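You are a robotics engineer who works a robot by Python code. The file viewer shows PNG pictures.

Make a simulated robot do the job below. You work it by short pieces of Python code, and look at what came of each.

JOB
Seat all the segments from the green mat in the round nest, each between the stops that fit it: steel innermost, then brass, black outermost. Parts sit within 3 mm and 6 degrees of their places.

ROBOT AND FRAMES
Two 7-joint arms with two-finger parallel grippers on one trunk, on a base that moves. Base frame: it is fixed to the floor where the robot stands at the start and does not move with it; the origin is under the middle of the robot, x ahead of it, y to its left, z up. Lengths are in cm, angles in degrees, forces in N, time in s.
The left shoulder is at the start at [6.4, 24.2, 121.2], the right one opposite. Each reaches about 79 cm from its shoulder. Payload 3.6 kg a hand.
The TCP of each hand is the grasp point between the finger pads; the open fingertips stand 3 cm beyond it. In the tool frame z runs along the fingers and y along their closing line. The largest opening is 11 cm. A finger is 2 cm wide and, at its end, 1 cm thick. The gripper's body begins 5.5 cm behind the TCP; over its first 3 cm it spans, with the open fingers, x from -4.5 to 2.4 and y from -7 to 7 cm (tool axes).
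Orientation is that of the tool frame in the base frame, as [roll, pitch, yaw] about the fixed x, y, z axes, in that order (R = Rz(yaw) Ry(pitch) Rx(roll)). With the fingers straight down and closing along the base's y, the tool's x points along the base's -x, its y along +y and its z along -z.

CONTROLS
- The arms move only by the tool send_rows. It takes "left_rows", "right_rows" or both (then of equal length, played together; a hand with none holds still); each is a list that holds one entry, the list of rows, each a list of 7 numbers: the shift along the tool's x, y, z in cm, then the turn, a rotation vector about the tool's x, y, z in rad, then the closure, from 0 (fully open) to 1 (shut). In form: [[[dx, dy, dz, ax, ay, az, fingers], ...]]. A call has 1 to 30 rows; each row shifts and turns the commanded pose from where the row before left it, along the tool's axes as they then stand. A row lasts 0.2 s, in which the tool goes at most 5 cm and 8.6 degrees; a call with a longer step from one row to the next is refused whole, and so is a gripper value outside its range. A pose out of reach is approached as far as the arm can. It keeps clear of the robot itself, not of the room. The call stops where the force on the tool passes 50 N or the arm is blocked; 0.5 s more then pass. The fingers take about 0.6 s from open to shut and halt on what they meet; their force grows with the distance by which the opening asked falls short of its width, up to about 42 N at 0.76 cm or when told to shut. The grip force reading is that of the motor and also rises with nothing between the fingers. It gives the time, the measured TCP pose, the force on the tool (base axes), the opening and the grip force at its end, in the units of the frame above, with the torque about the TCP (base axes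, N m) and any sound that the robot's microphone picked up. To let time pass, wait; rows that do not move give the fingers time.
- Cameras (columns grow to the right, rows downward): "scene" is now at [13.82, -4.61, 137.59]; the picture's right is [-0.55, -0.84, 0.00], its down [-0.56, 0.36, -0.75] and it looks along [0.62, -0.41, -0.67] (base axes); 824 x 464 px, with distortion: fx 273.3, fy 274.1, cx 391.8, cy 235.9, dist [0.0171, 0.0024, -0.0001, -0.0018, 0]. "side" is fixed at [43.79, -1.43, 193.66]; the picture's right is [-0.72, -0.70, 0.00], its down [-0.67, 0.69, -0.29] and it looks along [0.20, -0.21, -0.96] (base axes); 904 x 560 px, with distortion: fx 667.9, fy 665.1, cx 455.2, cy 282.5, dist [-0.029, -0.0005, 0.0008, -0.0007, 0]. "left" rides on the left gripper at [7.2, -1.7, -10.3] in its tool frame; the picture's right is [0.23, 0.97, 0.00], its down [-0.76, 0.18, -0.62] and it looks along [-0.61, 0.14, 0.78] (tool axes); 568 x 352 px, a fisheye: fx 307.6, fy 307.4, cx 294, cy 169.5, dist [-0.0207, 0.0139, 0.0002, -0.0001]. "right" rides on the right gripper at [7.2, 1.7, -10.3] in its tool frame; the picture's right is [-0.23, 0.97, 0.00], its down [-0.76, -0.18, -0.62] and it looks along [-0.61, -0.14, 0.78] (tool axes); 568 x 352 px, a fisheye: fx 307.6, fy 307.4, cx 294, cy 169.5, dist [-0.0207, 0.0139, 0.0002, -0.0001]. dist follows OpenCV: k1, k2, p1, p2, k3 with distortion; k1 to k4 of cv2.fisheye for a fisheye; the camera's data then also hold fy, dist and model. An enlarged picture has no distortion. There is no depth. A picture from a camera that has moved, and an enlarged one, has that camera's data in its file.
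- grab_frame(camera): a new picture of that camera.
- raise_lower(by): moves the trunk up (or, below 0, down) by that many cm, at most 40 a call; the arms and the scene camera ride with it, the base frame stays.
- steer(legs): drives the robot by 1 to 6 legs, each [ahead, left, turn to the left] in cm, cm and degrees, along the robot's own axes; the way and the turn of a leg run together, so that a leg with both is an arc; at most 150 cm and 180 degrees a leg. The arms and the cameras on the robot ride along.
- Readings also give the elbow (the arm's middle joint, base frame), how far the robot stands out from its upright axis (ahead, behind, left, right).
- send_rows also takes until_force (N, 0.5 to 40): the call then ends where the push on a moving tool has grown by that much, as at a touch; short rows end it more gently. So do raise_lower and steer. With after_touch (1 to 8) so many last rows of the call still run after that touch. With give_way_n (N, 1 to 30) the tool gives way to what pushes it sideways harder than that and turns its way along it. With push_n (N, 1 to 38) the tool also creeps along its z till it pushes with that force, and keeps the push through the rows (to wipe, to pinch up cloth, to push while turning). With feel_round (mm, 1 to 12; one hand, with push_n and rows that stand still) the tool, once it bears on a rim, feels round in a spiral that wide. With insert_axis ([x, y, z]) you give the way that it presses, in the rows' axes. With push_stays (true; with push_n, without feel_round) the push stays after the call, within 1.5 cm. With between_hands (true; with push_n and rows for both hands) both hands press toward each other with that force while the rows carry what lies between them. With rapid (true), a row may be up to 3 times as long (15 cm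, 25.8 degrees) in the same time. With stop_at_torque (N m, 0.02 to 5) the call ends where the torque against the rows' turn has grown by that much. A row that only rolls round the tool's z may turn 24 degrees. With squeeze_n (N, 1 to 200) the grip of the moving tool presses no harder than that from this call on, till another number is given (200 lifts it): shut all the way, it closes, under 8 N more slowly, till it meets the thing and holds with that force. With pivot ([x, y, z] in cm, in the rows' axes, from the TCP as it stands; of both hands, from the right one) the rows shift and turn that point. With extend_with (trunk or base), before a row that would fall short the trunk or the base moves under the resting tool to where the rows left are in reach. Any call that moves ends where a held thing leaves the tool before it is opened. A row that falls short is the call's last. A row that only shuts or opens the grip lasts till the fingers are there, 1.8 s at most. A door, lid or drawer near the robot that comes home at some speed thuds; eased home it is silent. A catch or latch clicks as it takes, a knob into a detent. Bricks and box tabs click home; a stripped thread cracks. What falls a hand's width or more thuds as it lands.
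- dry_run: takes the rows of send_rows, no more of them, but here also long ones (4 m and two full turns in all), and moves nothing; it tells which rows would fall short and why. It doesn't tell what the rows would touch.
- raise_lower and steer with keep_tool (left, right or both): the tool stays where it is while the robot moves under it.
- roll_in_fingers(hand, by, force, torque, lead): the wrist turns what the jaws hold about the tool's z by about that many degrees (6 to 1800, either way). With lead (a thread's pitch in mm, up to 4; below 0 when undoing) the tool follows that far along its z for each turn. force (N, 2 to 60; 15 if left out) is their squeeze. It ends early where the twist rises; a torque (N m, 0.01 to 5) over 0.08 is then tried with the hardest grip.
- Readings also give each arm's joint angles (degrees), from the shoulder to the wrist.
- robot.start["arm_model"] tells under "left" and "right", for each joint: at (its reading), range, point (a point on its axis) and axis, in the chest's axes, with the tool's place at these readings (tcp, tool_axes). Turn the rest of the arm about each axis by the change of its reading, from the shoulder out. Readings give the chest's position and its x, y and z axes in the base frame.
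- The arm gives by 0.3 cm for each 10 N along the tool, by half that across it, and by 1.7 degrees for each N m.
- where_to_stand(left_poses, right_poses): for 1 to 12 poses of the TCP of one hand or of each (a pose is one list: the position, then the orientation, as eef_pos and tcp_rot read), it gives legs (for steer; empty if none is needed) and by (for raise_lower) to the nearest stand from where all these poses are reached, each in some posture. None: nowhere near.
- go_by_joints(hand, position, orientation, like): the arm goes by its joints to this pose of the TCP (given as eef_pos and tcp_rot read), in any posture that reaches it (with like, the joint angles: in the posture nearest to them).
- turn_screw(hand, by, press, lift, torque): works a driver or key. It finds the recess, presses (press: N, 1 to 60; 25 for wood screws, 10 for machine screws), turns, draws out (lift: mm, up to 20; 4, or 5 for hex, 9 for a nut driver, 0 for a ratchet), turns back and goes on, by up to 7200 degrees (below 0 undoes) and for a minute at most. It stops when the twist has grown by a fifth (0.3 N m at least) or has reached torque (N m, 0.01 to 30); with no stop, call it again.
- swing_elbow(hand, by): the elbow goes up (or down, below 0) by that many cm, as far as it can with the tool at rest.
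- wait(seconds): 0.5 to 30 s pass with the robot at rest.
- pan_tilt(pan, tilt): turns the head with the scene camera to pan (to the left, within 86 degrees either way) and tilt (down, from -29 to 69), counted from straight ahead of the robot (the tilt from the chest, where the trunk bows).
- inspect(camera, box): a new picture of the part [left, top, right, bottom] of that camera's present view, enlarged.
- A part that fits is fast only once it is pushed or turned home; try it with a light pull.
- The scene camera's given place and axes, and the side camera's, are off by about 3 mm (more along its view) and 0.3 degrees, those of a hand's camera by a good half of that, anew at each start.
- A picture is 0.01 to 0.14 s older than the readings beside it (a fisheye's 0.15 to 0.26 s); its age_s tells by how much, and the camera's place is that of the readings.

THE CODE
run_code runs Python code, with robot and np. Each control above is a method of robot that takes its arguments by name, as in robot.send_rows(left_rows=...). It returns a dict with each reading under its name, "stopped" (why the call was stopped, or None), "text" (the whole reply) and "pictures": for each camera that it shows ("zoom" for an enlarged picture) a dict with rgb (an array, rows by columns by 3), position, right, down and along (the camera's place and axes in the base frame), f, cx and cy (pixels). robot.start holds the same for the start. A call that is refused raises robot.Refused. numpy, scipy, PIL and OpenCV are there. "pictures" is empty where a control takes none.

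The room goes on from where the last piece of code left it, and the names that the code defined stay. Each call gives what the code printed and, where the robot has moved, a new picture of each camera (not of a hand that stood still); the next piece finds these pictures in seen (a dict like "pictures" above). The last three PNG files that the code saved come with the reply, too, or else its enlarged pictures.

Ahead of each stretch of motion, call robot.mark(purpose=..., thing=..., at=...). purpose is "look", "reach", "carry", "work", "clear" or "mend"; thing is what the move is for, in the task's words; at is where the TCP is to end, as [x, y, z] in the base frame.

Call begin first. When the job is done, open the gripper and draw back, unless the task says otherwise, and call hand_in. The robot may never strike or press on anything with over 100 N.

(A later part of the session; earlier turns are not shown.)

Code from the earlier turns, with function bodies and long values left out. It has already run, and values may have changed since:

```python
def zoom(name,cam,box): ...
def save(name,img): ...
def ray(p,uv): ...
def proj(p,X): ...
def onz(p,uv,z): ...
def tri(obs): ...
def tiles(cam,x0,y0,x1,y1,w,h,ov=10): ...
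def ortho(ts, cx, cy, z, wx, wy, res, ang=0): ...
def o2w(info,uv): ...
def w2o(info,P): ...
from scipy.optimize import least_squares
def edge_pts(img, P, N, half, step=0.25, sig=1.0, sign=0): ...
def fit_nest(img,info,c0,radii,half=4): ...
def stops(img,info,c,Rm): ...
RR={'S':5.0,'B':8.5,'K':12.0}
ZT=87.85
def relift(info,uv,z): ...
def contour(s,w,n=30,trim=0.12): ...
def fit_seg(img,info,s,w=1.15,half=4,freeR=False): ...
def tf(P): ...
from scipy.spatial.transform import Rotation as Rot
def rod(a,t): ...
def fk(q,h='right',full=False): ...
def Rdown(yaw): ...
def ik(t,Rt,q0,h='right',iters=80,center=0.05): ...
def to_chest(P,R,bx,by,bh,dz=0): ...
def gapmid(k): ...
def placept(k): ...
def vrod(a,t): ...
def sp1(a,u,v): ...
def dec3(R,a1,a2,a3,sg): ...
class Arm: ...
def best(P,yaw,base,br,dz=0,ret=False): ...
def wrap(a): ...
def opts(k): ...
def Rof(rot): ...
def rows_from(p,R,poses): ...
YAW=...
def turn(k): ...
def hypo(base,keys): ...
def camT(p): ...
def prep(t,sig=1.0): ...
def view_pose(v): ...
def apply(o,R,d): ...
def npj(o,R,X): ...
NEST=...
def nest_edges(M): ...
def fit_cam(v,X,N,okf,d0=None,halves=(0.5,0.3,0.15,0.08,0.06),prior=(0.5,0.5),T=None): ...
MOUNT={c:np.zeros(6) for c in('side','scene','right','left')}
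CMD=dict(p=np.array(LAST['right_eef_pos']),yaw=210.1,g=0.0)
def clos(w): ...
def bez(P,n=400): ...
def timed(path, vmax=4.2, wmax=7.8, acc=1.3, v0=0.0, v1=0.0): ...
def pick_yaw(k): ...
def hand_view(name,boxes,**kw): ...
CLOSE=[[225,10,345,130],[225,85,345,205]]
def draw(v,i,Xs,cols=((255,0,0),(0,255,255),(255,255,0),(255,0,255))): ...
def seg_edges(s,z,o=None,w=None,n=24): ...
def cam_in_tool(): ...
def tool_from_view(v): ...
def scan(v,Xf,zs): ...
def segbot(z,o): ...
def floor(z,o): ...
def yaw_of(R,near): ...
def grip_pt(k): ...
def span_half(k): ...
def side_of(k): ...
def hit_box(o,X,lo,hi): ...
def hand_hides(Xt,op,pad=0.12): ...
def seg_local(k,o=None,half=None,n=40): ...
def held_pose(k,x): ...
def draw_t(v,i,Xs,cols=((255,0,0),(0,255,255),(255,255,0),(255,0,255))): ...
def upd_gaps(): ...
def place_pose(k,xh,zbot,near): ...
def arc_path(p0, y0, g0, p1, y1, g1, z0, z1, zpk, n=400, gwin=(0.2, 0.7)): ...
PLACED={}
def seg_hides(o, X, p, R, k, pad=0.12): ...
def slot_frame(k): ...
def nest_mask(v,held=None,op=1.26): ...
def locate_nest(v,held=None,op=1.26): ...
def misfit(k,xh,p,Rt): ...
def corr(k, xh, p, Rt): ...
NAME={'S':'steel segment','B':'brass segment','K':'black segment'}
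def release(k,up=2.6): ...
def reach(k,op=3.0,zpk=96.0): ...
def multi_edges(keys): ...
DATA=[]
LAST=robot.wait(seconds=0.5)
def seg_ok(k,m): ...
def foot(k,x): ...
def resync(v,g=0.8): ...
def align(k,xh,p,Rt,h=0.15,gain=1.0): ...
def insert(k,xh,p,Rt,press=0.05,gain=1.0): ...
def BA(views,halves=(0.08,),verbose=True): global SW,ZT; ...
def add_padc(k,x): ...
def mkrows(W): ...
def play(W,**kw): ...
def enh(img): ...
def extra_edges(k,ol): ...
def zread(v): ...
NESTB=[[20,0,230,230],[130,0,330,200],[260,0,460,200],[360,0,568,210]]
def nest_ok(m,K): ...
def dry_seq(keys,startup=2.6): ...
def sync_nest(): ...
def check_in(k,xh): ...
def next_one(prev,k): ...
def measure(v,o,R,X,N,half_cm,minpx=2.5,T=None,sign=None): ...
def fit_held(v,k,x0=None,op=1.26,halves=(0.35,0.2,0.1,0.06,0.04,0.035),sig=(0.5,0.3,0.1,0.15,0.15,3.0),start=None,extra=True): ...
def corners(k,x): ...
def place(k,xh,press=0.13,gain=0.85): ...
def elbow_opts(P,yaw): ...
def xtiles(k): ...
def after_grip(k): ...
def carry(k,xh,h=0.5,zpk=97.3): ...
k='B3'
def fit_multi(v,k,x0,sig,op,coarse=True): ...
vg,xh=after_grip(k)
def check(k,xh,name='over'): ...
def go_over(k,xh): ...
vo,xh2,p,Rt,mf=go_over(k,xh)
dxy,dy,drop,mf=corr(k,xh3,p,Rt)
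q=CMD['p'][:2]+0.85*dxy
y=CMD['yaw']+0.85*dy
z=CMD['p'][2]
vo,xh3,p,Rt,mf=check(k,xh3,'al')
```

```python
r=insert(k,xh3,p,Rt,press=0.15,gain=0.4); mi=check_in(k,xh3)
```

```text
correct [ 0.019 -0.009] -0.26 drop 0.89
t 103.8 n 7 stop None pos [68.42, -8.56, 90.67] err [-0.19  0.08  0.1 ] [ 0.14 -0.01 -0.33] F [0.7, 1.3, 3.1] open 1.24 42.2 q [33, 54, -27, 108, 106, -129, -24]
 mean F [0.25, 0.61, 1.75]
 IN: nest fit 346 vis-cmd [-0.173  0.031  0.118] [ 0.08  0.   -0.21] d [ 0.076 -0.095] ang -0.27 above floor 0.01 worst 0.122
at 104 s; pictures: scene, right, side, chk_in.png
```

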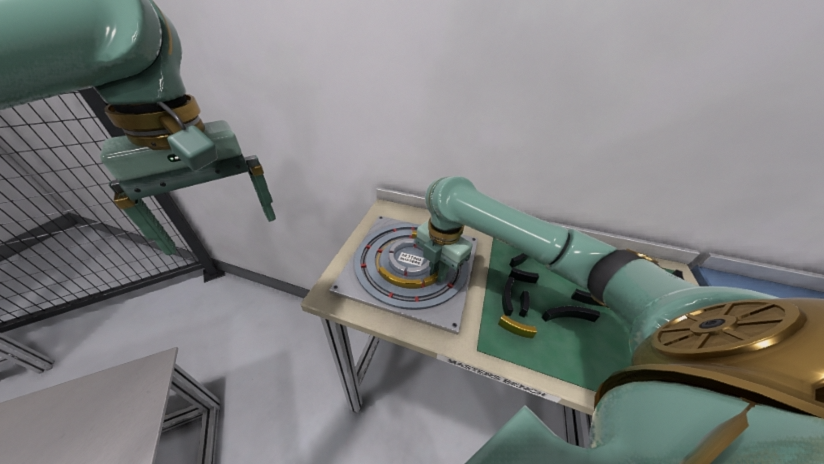

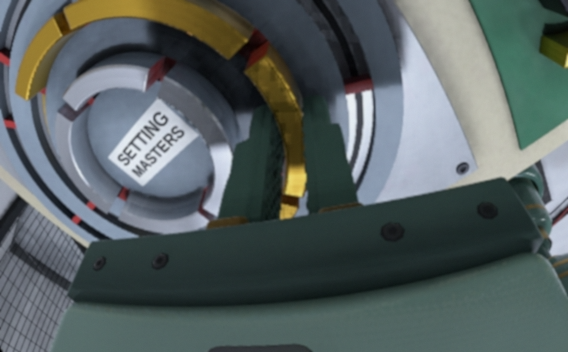

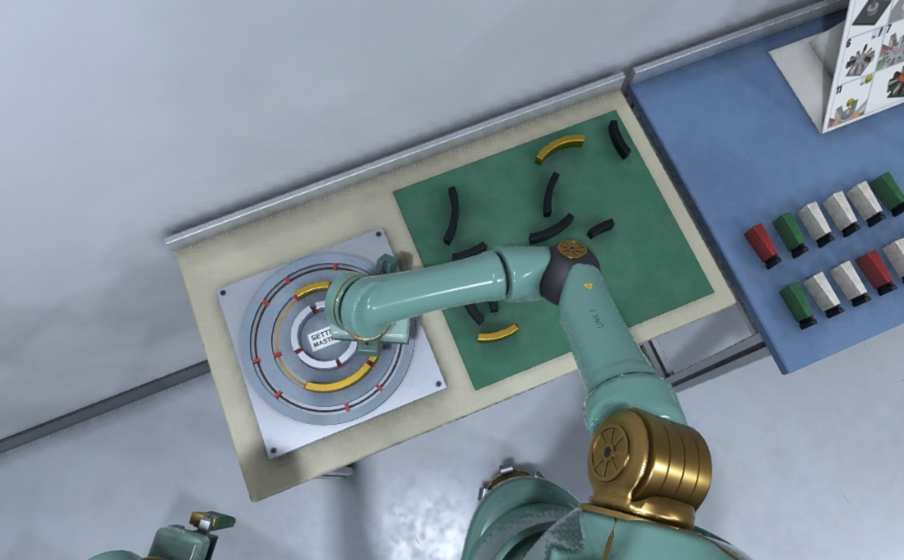

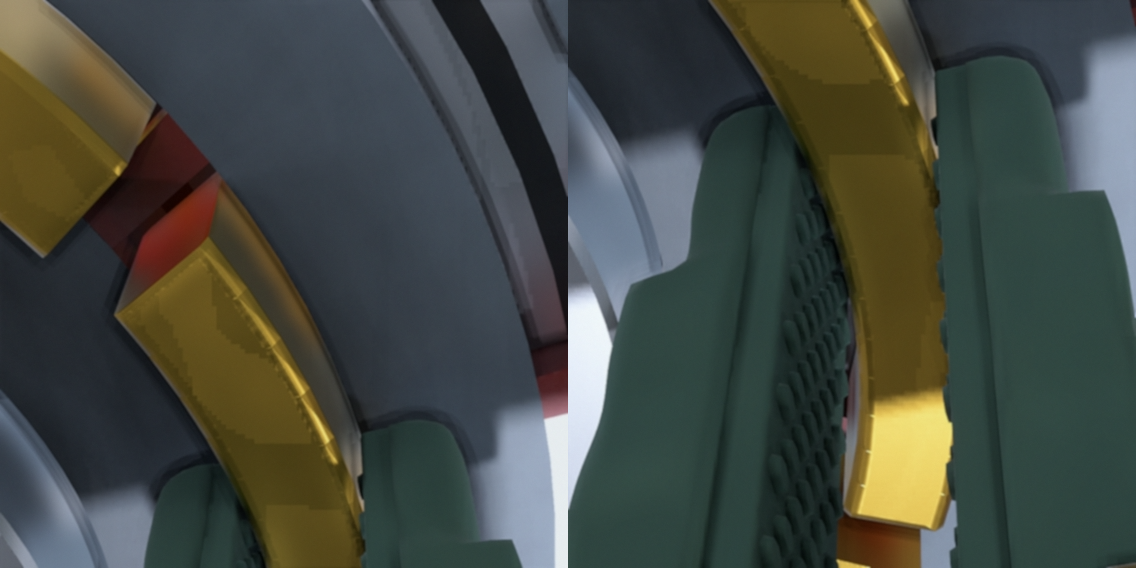

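```python
def align(k,xh,p,Rt,h=0.12,gain=0.8):
    dxy,dy,drop,mf=corr(k,xh,p,Rt); q=CMD['p'][:2]+gain*dxy; y=CMD['yaw']+gain*dy; z0=CMD['p'][2]; z=z0-max(0,drop-0.8-h)
    print('align',dxy.round(3),round(dy,2),'down',round(z0-z,2))
    robot.mark(purpose='carry',thing=NAME[k[0]],at=[*q,z0-drop])
    return play([[*q,0.6*z0+0.4*z,y,1],[*q,z,y,1],[*q,z,y,1],[*q,z,y,1]])
def sound(mf,x2,xh):
    ih=mf['ih']; return mf['nn']>150 and ih['score']>40 and ih['spread'][0]<0.04 and ih['spread'][2]<0.5 and abs(x2-xh)[:2].max()<0.07 and mf['worst']<0.4 and mf['above']>0.8
def centred(mf,t=0.06,r=0.1): return np.abs(mf['pts'][[0,2],1]).max()<t and np.abs(mf['pts'][:,0]).max()<r
def seat(k,xh,state):
    global ST
    vo,x2,p,Rt,mf=ST=state
    if not sound(mf,x2,xh): print('NOT sound'); return None
    n=0
    while not (centred(mf,0.045,0.07) if n==0 else centred(mf,0.065,0.1)):
        if n>=2: print('NOT centred'); return None
        align(k,x2,p,Rt,gain=0.8); x1=x2; vo,x2,p,Rt,mf=ST=check(k,x2,'al'); n+=1
        if not sound(mf,x2,x1): print('NOT sound'); return None
    insert(k,x2,p,Rt,press=0.15,gain=0.35); return check_in(k,x2)
def place(k,xh):
    CMD['p'][2]+=0.5*(xh[2]+ZT-CMD['p'][2]); carry(k,xh,h=0.45); return seat(k,xh,check(k,xh))
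def sync_nest():
    L=[x for x in DATA if x['k']==DATA[-1]['k'] and x['name'] in('over','al','in') and x['e'][2]<0.6]; F=[x for x in L if x['name']!='in']
    e=np.mean([x['e'] for x in L],0); er=np.mean([x['er'] for x in L],0)
    CMD['p']=CMD['p']+np.r_[e[:2],np.mean([x['e'][2] for x in F])]; CMD['tilt']=0.6*np.r_[er[:2],0]; CMD['yaw']+=0.5*er[2]
vg,xh=next_one('B3','B2'); k='B2'; print(LAST['right_elbow'])
```

```text
t 105.6 n 4 stop None pos [68.41, -8.77, 93.02] err [-0.2  -0.13 -0.15] [ 0.14 -0.01 -0.33] F [0.3, 0.4, 0.3] open 2.31 0.0 q [37, 56, -29, 109, 111, -131, -20]
t 109.9 n 18 stop None pos [71.43, -55.45, 89.63] err [ 0.04 -0.    0.04] [-0.13 -0.06  0.07] F [-0.6, 0.2, 0.7] open 1.2 42.4 q [-5, 69, 32, 45, 96, -106, -59]
 vis-cmd [ 0.01 -0.   -0.18] [ 0.69 -0.39  0.12] n 83 0.013
 held B2 side -1.0 [-0.186 -0.06   1.568  0.023  0.088 -0.244] z prior 1.67 1.47 err 0.0017 107 (8, 0) 87 [0.002 0.001 0.019]
[45.94, -42.0, 111.31]
at 110 s; pictures: scene, right, side, held.png
```

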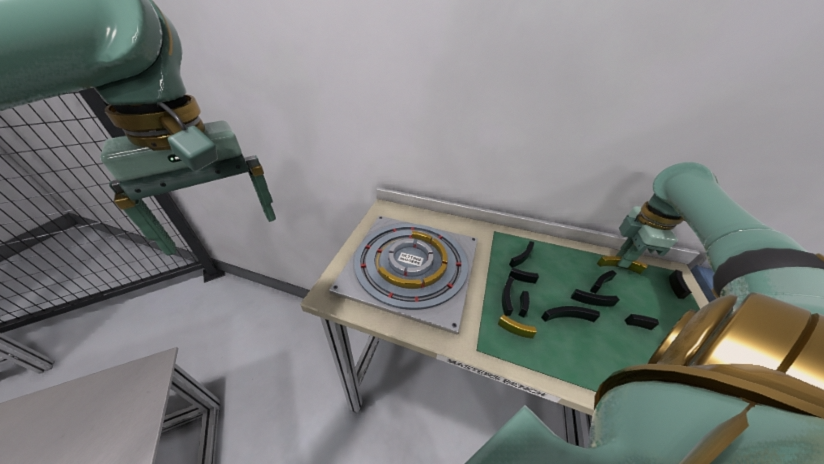

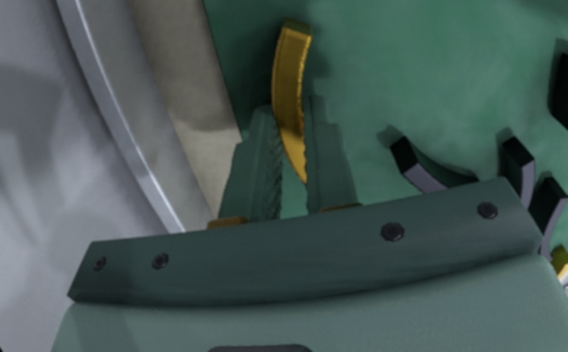

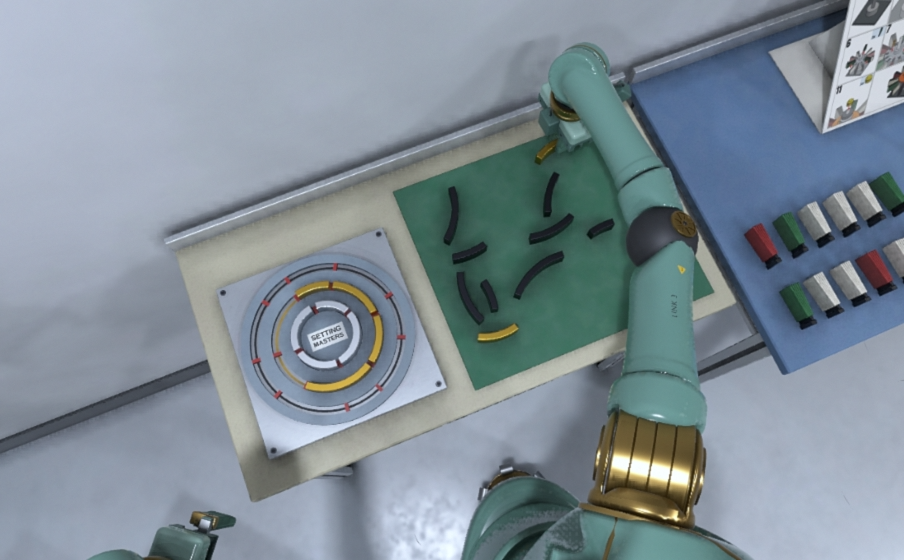

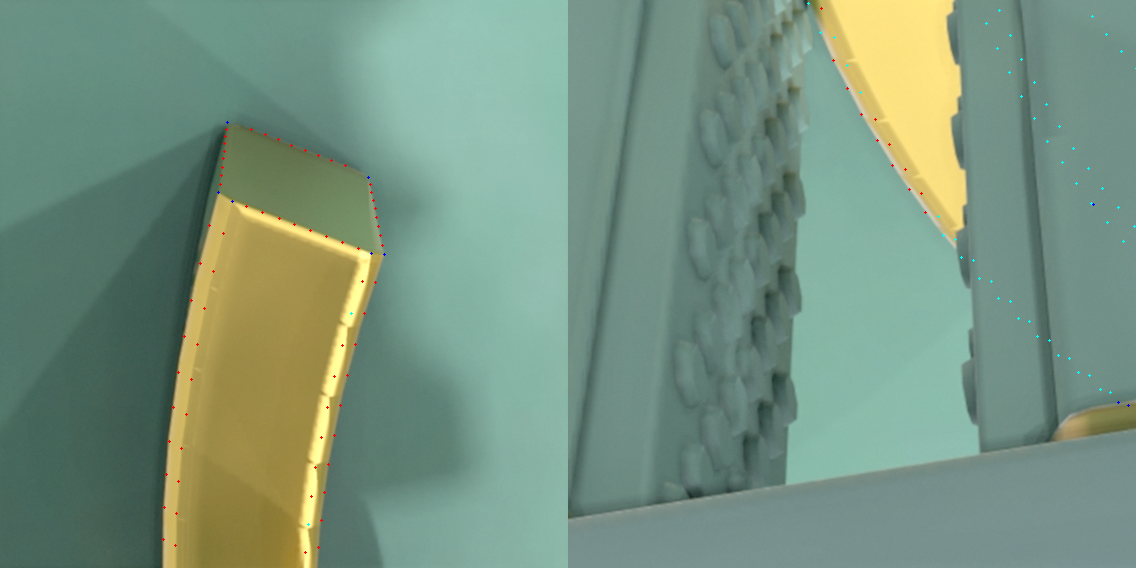

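```python
mi=place(k,xh); print(LAST['right_elbow'])
```

```text
t 114.9 n 24 stop None pos [82.33, 0.88, 91.92] err [-0.03 -0.05  0.15] [-0.1   0.18 -0.21] F [0.6, 0.4, -1.9] open 1.21 42.1 q [64, 29, -36, 58, 90, -125, -34]
 nest fit 192 0.0028 vis-cmd [ 0.013 -0.128  0.095] [-0.21  0.08 -0.13] vis-read [ 0.04 -0.07 -0.06]
 held change [-0.015  0.015  0.003  0.066 -0.003 -0.507] 0.0017 110 (7, 0) 92 [0.    0.    0.022]
 misfit d [-0.075 -0.117] ang 0.38 tilt [0.09 0.23] above floor 1.34 worst 0.156
align [0.007 0.139] -0.38 down 0.42
t 115.9 n 4 stop None pos [82.47, 1.12, 91.35] err [0.1  0.07 0.01] [-0.14  0.26 -0.01] F [-0.4, -0.5, -2.0] open 1.21 42.0 q [64, 28, -36, 56, 89, -124, -36]
 nest fit 183 0.0027 vis-cmd [ 0.04  -0.094  0.051] [-0.18  0.11  0.15] vis-read [-0.06 -0.17  0.05]
 held change [ 0.001 -0.     0.002  0.117  0.067  0.   ] 0.002 110 (8, 0) 89 [0.001 0.001 0.025]
 misfit d [ 0.03  -0.008] ang 0.35 tilt [-0.02  0.25] above floor 0.87 worst 0.057
correct [-0.031 -0.008] -0.35 drop 0.87
t 117.5 n 7 stop None pos [82.45, 1.1, 90.44] err [0.09 0.06 0.12] [-0.05  0.09  0.11] F [0.4, -1.0, 2.7] open 1.21 41.8 q [63, 28, -36, 56, 88, -122, -37]
 mean F [0.96, -0.74, 2.64]
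 IN: nest fit 174 vis-cmd [ 0.02  -0.021  0.24 ] [-0.1   0.02  0.26] d [0.046 0.07 ] ang 0.34 above floor 0.04 worst 0.092
[58.83, -15.58, 107.47]
at 118 s; pictures: scene, right, side, chk_over.png, chk_al.png, chk_in.png
```

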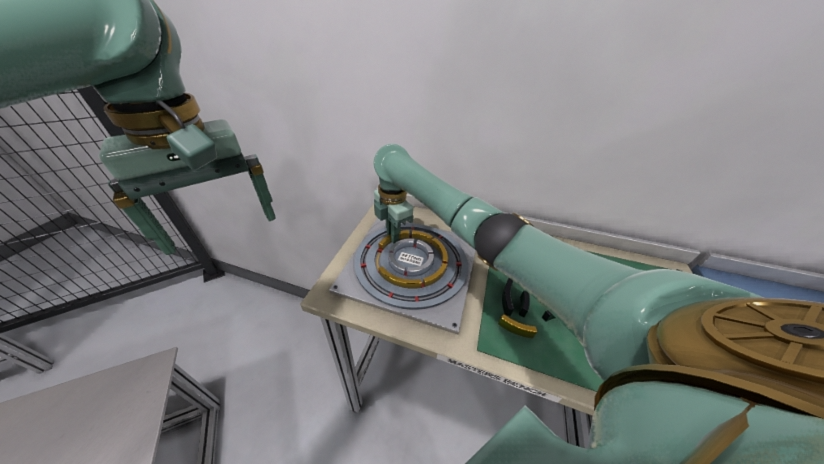

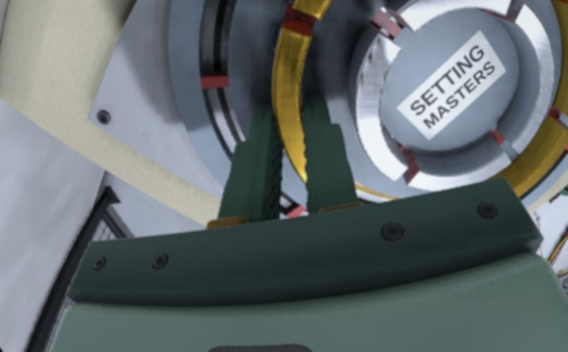

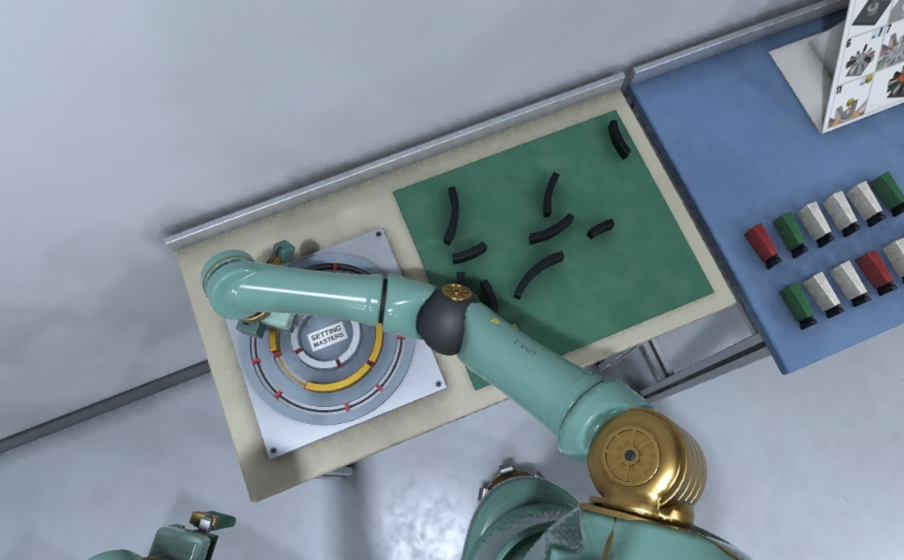

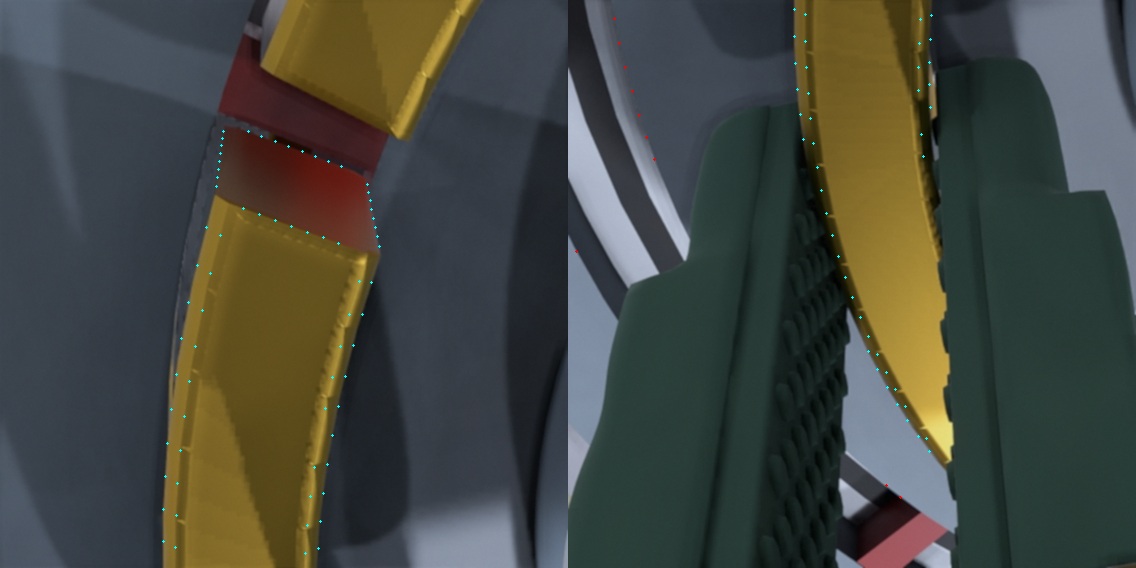

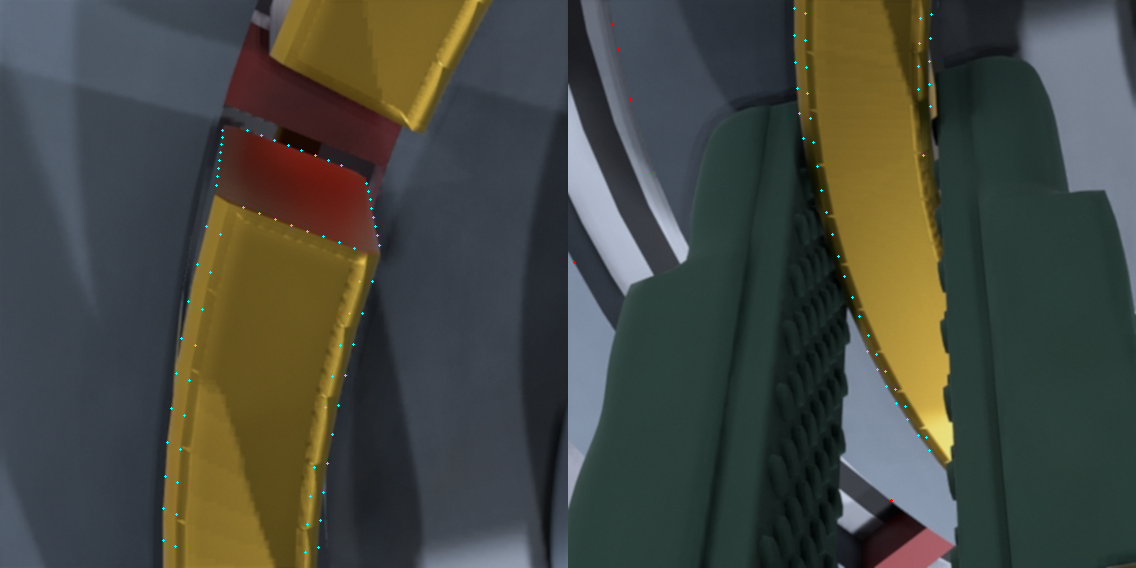

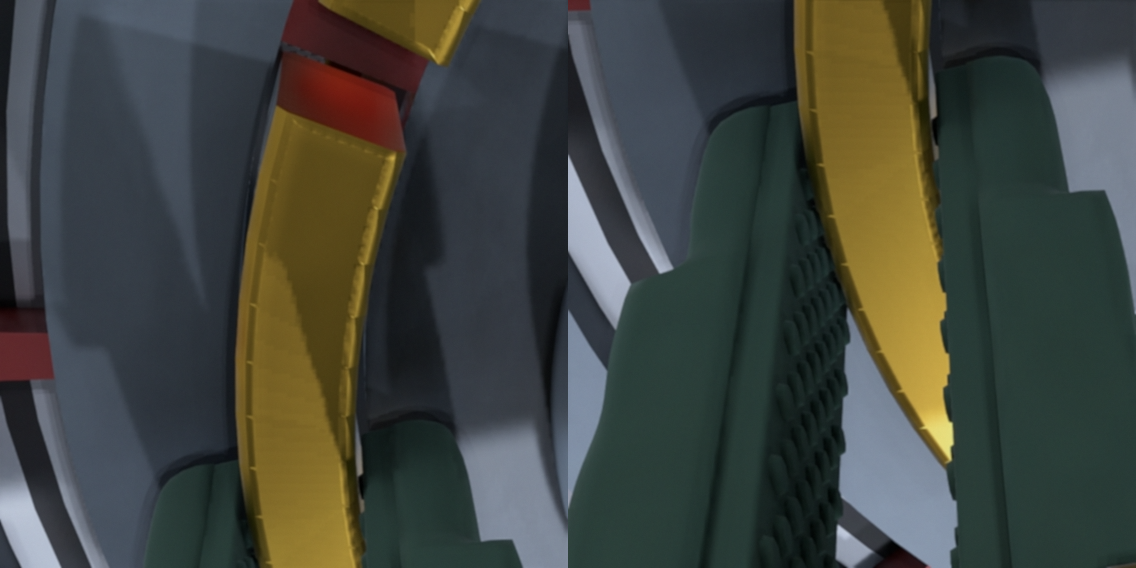

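```python
print(dry_seq(['B6'])[:150])
vg,xh=next_one('B2','B6'); k='B6'; print(LAST['right_elbow'])
```

```text
every row is in reach
t 119.8 n 4 stop None pos [82.32, 1.06, 92.94] err [-0.04  0.02  0.02] [-0.1   0.18  0.21] F [0.3, -0.1, 0.7] open 2.32 0.1 q [65, 29, -36, 58, 92, -127, -33]
t 123.5 n 16 stop None pos [55.07, -22.45, 89.39] err [-0.1   0.17 -0.2 ] [-0.19 -0.12 -0.01] F [0.5, 0.0, 0.7] open 1.18 42.2 q [17, 105, -51, 136, 85, -60, 32]
 vis-cmd [-0.16  0.1  -0.09] [-0.08 -0.08  0.09] n 274 0.006
 held B6 side 1.0 [-0.068  0.021  1.538  0.183  0.028  0.007] z prior 1.53 1.56 err 0.0014 125 (7, 8) 107 [0.    0.001 0.036]
[46.78, -42.76, 127.14]
at 124 s; pictures: scene, right, side, held.png
```

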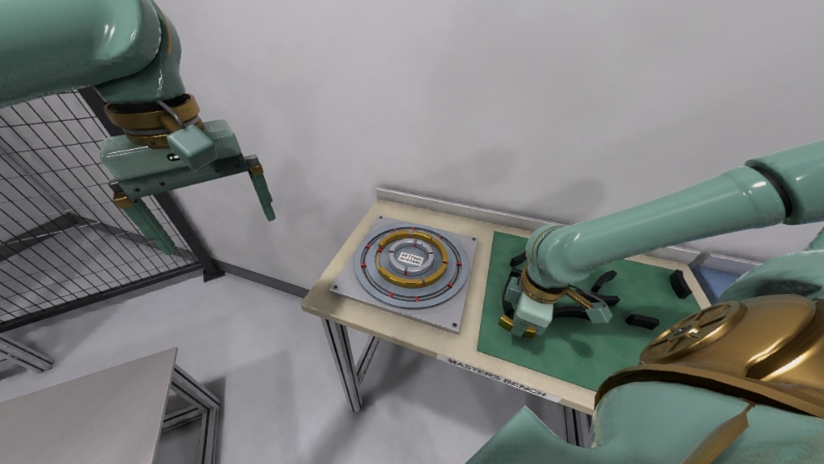

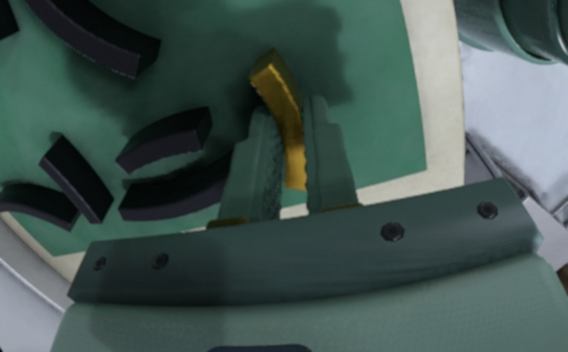

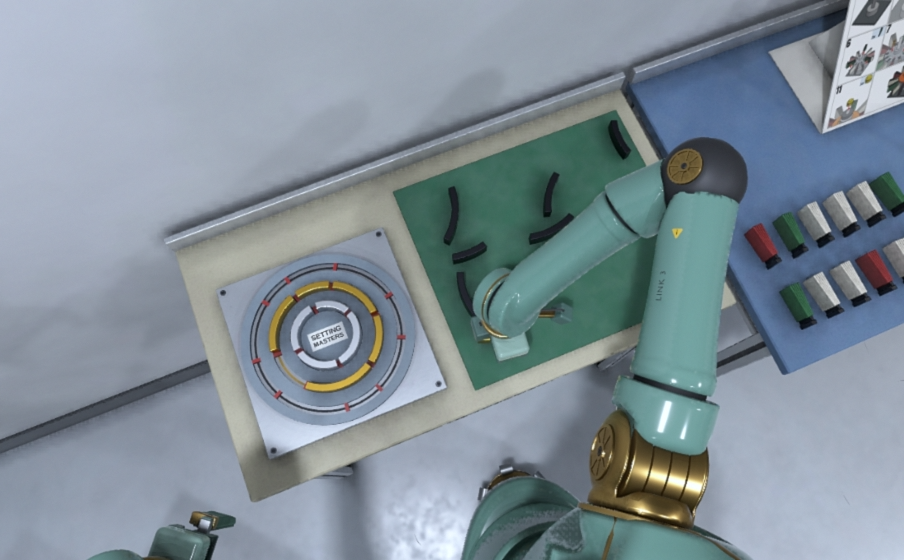

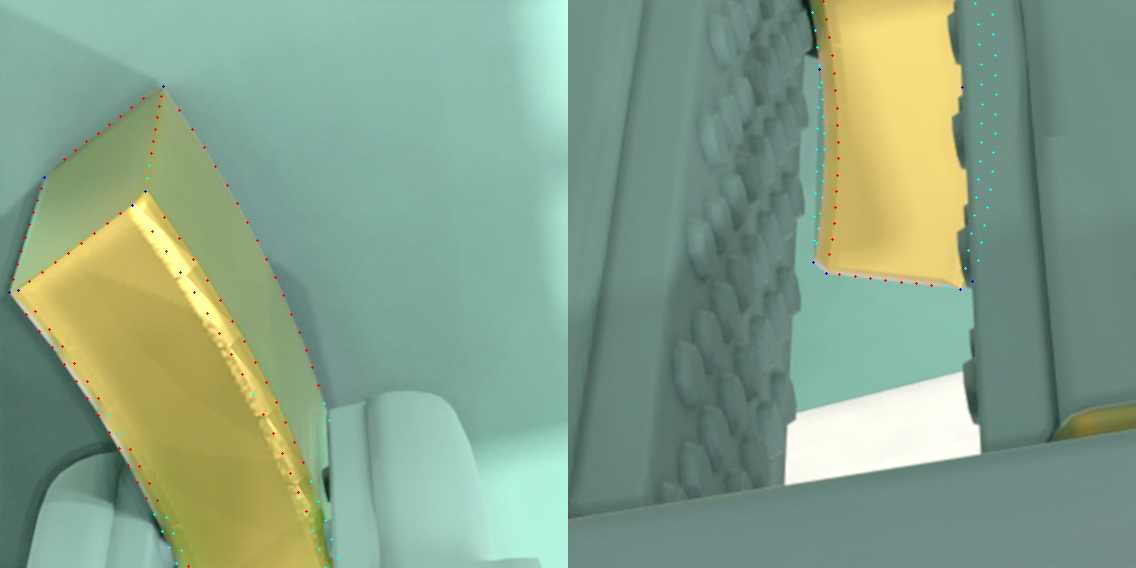

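```python
POSE={}
def placed_frame(k,x=None):
    S,Rs=slot_frame(k); x=POSE.get(k,np.zeros(6)) if x is None else x
    return S+Rs@x[:3],Rs@Rot.from_rotvec(np.radians(x[3:6])).as_matrix()
def hidden_by_placed(o,X,skip=None,pad=0.1):
    h=np.zeros(len(X),bool)
    for j in PLACED:
        if j!=skip: h|=seg_hides(o,X,*placed_frame(j),j,pad)
    return h
def survey(extra=[],tilt=0.3):
    vs=[dict(name='sd',cam='side',tiles=tiles('side',228,245,428,432,150,93),d=MOUNT['side'].copy()),dict(name='sc',cam='scene',tiles=tiles('scene',340,215,485,320,137,77),d=MOUNT['scene'].copy())]+extra
    for v in vs:
        if v['cam']!='right':
            X,ok,e=locate_nest(v); print(v['name'],ok.sum(),round(e,4),(v['d']-MOUNT[v['cam']]).round(2))
    for k in PLACED:
        x=POSE.get(k,np.zeros(6)).copy(); s=dict(R=RR[k[0]],m=np.zeros(2),phi=0.,half=span_half(k))
        for h in(0.2,0.12,0.08,0.06):
            obs=[]
            for v in vs:
                o,R=apply(*view_pose(v),v['d']); P,Rs=placed_frame(k,x); ol=Rs.T@(o-P); Xl,Nl=seg_edges(s,0.,ol,w=1.2,n=40); X=Xl@Rs.T+P
                m=measure(v,o,R,X,Nl@Rs.T,h); ok=(m['S']>3)&~hidden_by_placed(o,X,k,0.03); obs.append((o,R,Xl[ok],m['x'][ok],m['n'][ok],m['dep'][ok]))
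            def f(x):
                P,Rs=placed_frame(k,x); out=[]
                for o,R,Xl,xm,n,dep in obs: q,_=npj(o,R,Xl@Rs.T+P); out.append(((q-xm)*n).sum(1)*dep/0.025)
                return np.r_[np.concatenate(out),x/[0.5,0.5,0.5,tilt,tilt,3]]
            sol=least_squares(f,x,loss='soft_l1'); x=sol.x
        POSE[k]=x; print(k,'radial %.2f along %.2f up %.2f  tilt %.1f %.1f yaw %.1f'%tuple(x),'n',[len(o[2]) for o in obs],'med %.3f'%(np.median(np.abs(sol.fun[:-6]))*0.025))
    return vs
vs=survey()
def corrected(v):
    o,R=apply(*view_pose(v),v['d']); return [dict(t,position=o,right=R[:,0],down=R[:,1],along=R[:,2]) for t in v['tiles']]
a,ia=ortho(corrected(vs[0]),*NEST['c'],NEST['z']+1.79,31,31,0.035,-23.6); b,_=ortho(corrected(vs[1]),*NEST['c'],NEST['z']+1.79,31,31,0.035,-23.6); save('a',np.hstack([a,b]))
```

```text
sd 877 0.0044 [-0.21  0.02 -0.07  0.02  0.11 -0.02]
sc 819 0.0034 [-0.01 -0.02  0.   -0.01 -0.   -0.01]
S1 radial 0.06 along 0.07 up 0.04  tilt 0.3 0.6 yaw 1.0 n [94, 81] med 0.020
S4 radial -0.04 along 0.00 up -0.03  tilt -0.8 -0.1 yaw 1.1 n [89, 88] med 0.013
S2 radial -0.04 along 0.00 up 0.05  tilt -0.0 -0.1 yaw -0.2 n [88, 92] med 0.013
S3 radial 0.13 along -0.07 up -0.02  tilt 1.7 6.4 yaw 0.2 n [95, 96] med 0.024
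B5 radial -0.03 along 0.03 up -0.06  tilt 0.3 4.0 yaw -0.6 n [95, 96] med 0.015
B1 radial 0.01 along 0.04 up -0.03  tilt 0.1 4.0 yaw 0.2 n [96, 96] med 0.012
B4 radial -0.07 along -0.05 up -0.19  tilt -0.0 -0.1 yaw 0.0 n [74, 95] med 0.008
B3 radial 0.01 along -0.00 up 0.05  tilt -0.2 -10.5 yaw 0.6 n [89, 96] med 0.022
B2 radial 0.07 along 0.08 up 0.05  tilt 1.1 2.5 yaw 0.8 n [95, 96] med 0.010
at 124 s; pictures: a.png
```

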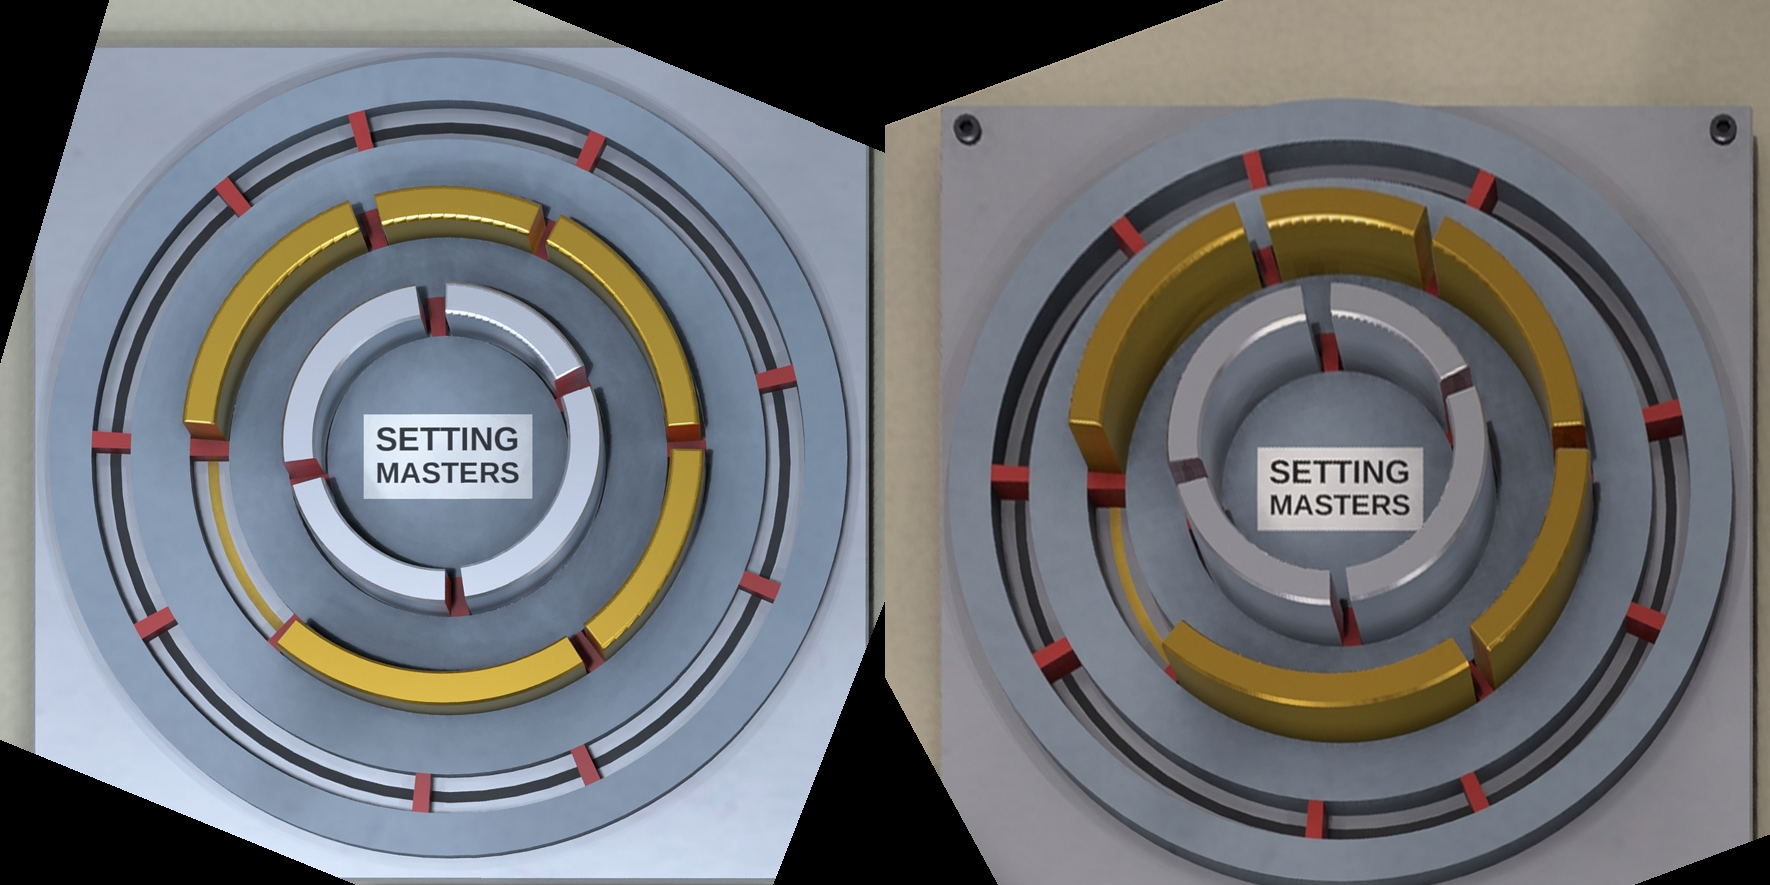

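```python
POSE={}
z0=CMD['p'][2]
try:
    mi=place(k,xh); print(LAST['right_elbow'])
except RuntimeError as e:
    CMD['p'][2]=z0; print('dry run:',e)
```

```text
t 127.6 n 19 stop None pos [74.95, 5.51, 91.77] err [-0.02  0.06  0.03] [ 0.1  -0.2  -0.29] F [0.0, -0.1, -1.4] open 1.17 42.1 q [60, 32, -46, 78, 100, -127, 106]
 nest fit 291 0.0031 vis-cmd [-0.005  0.196  0.028] [ 0.1  -0.15 -0.16] vis-read [ 0.02  0.14 -0.  ]
 held change [ 0.008 -0.002 -0.003 -0.072  0.011  0.362] 0.0032 125 (7, 2) 88 [0.001 0.    0.01 ]
 misfit d [0.195 0.008] ang -0.52 tilt [0.01 0.1 ] above floor 1.28 worst 0.213
align [ 0.005 -0.196] 0.52 down 0.36
t 128.5 n 4 stop None pos [75.12, 5.41, 91.35] err [ 0.14  0.12 -0.03] [-0.   -0.1  -0.31] F [0.0, 0.9, -2.1] open 1.17 42.2 q [60, 32, -46, 77, 100, -127, 105]
 nest fit 279 0.0031 vis-cmd [0.061 0.096 0.049] [ 0.08 -0.12 -0.11] vis-read [-0.08 -0.02  0.07]
 held change [-0.002  0.     0.004  0.149 -0.018  0.003] 0.0028 126 (7, 2) 92 [0.    0.    0.006]
 misfit d [-0.068 -0.067] ang -0.06 tilt [0.18 0.1 ] above floor 0.94 worst 0.089
align [-0.066  0.069] 0.06 down 0.02
t 129.4 n 4 stop None pos [75.0, 5.48, 91.35] err [ 0.07  0.13 -0.01] [-0.1  -0.1  -0.36] F [0.7, -0.1, -1.9] open 1.17 42.2 q [60, 32, -46, 77, 100, -127, 105]
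 nest fit 278 0.0032 vis-cmd [0.02  0.083 0.011] [ 0.08 -0.13 -0.15] vis-read [-0.05 -0.05  0.02]
 held change [ 0.001 -0.    -0.003  0.002 -0.069  0.005] 0.0026 126 (7, 3) 93 [0.001 0.    0.005]
 misfit d [-0.027  0.024] ang -0.06 tilt [0.18 0.18] above floor 0.88 worst 0.038
correct [0.025 0.027] 0.06 drop 0.88
t 131.0 n 7 stop None pos [75.03, 5.56, 90.5] err [0.1  0.2  0.18] [ 0.1   0.1  -0.38] F [-0.1, 0.5, 1.4] open 1.17 42.1 q [59, 32, -46, 76, 98, -125, 103]
 mean F [-0.32, 0.16, 1.08]
 IN: nest fit 246 vis-cmd [0.039 0.129 0.163] [ 0.15 -0.01 -0.22] d [0.034 0.007] ang -0.11 above floor 0.00 worst 0.040
[58.09, -18.2, 106.02]
at 131 s; pictures: scene, right, side, chk_over.png, chk_al.png, chk_in.png
```

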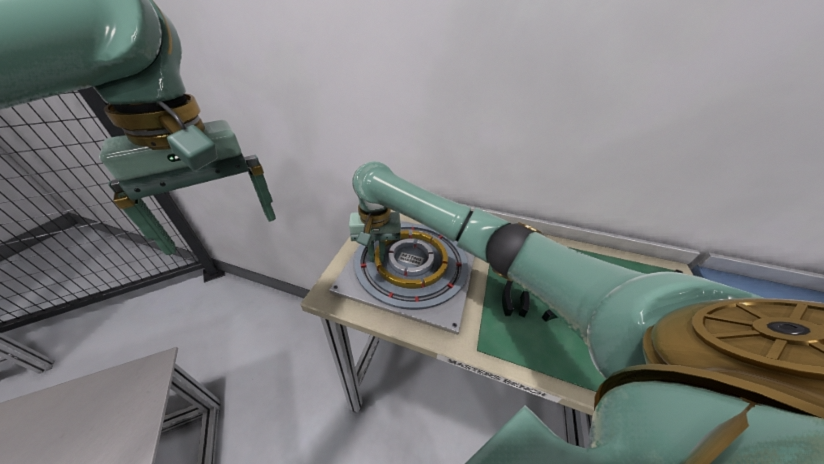

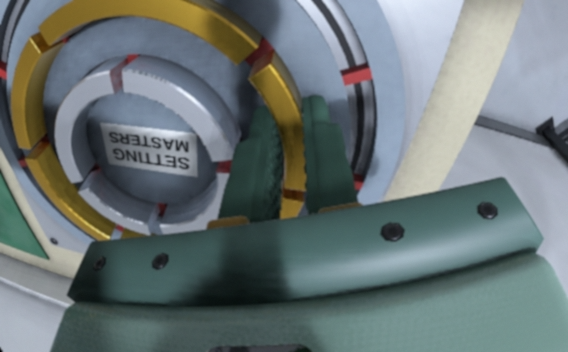

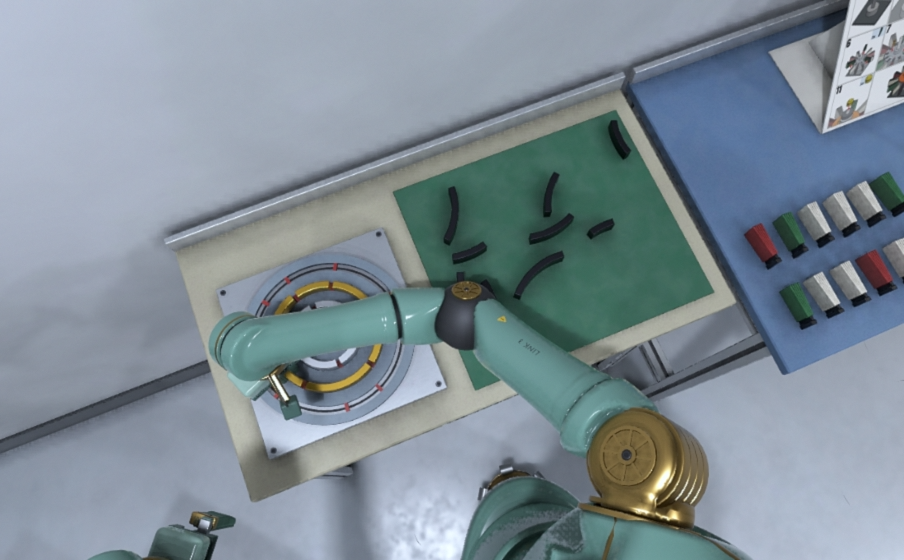

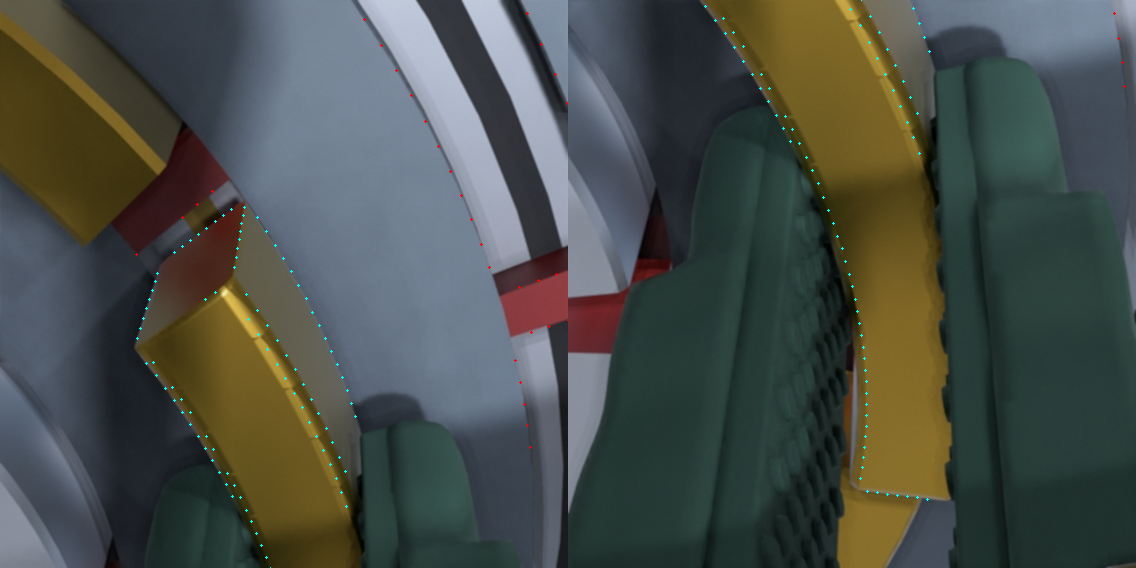

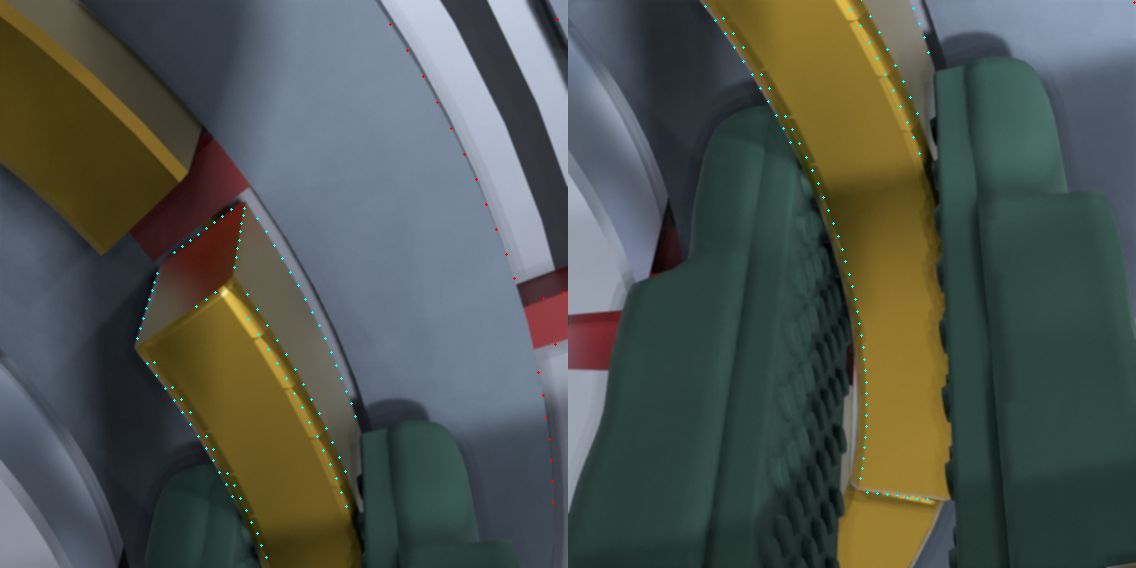

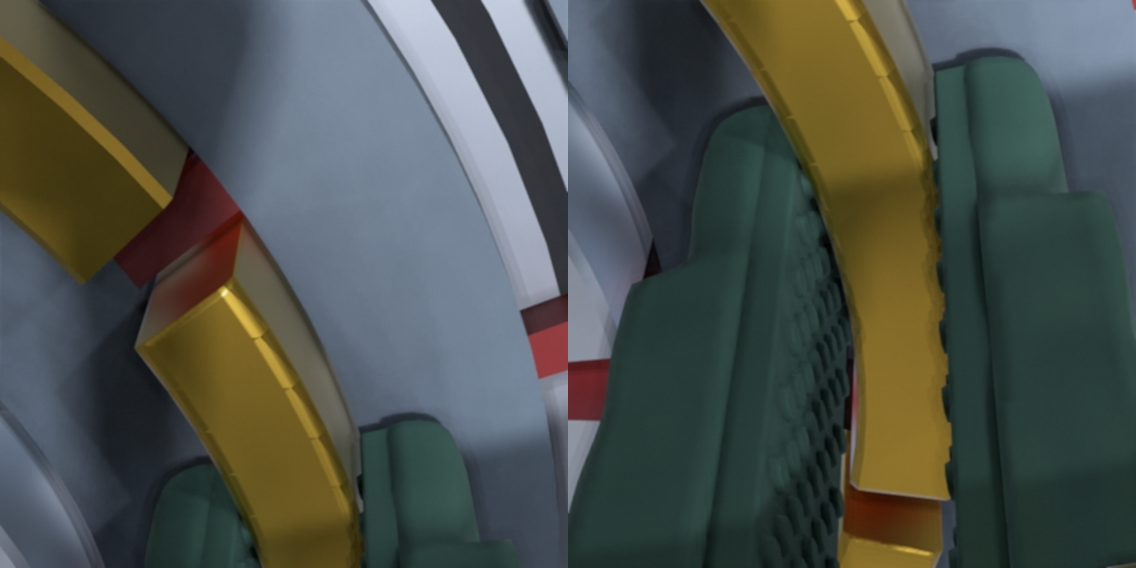

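```python
YAW['K5']=266
for ks in (['K3','K1','K2'],['K3','K2','K9'],['K9','K4','K8'],['K6','K7','K5']): print(ks,dry_seq(ks)[:170])
def seat(k,xh,state):
    global ST
    vo,x2,p,Rt,mf=ST=state
    if not sound(mf,x2,xh): print('NOT sound'); return None
    n=0
    while not (centred(mf,0.05,0.08) if n==0 else centred(mf,0.07,0.11)):
        if n>=2: print('NOT centred'); return None
        align(k,x2,p,Rt,gain=0.68); x1=x2; vo,x2,p,Rt,mf=ST=check(k,x2,'al'); n+=1
        if not sound(mf,x2,x1): print('NOT sound'); return None
    insert(k,x2,p,Rt,press=0.15,gain=0.4); return check_in(k,x2)
def sound(mf,x2,xh):
    ih=mf['ih']; return mf['nn']>130 and ih['score']>40 and ih['spread'][0]<0.04 and ih['spread'][2]<0.5 and abs(x2-xh)[:2].max()<0.07 and mf['worst']<0.4 and mf['above']>0.8
```

```text
['K3', 'K1', 'K2'] every row is in reach
['K3', 'K2', 'K9'] every row is in reach
['K9', 'K4', 'K8'] every row is in reach
['K6', 'K7', 'K5'] every row is in reach
at 131 s; pictures: scene, side
```

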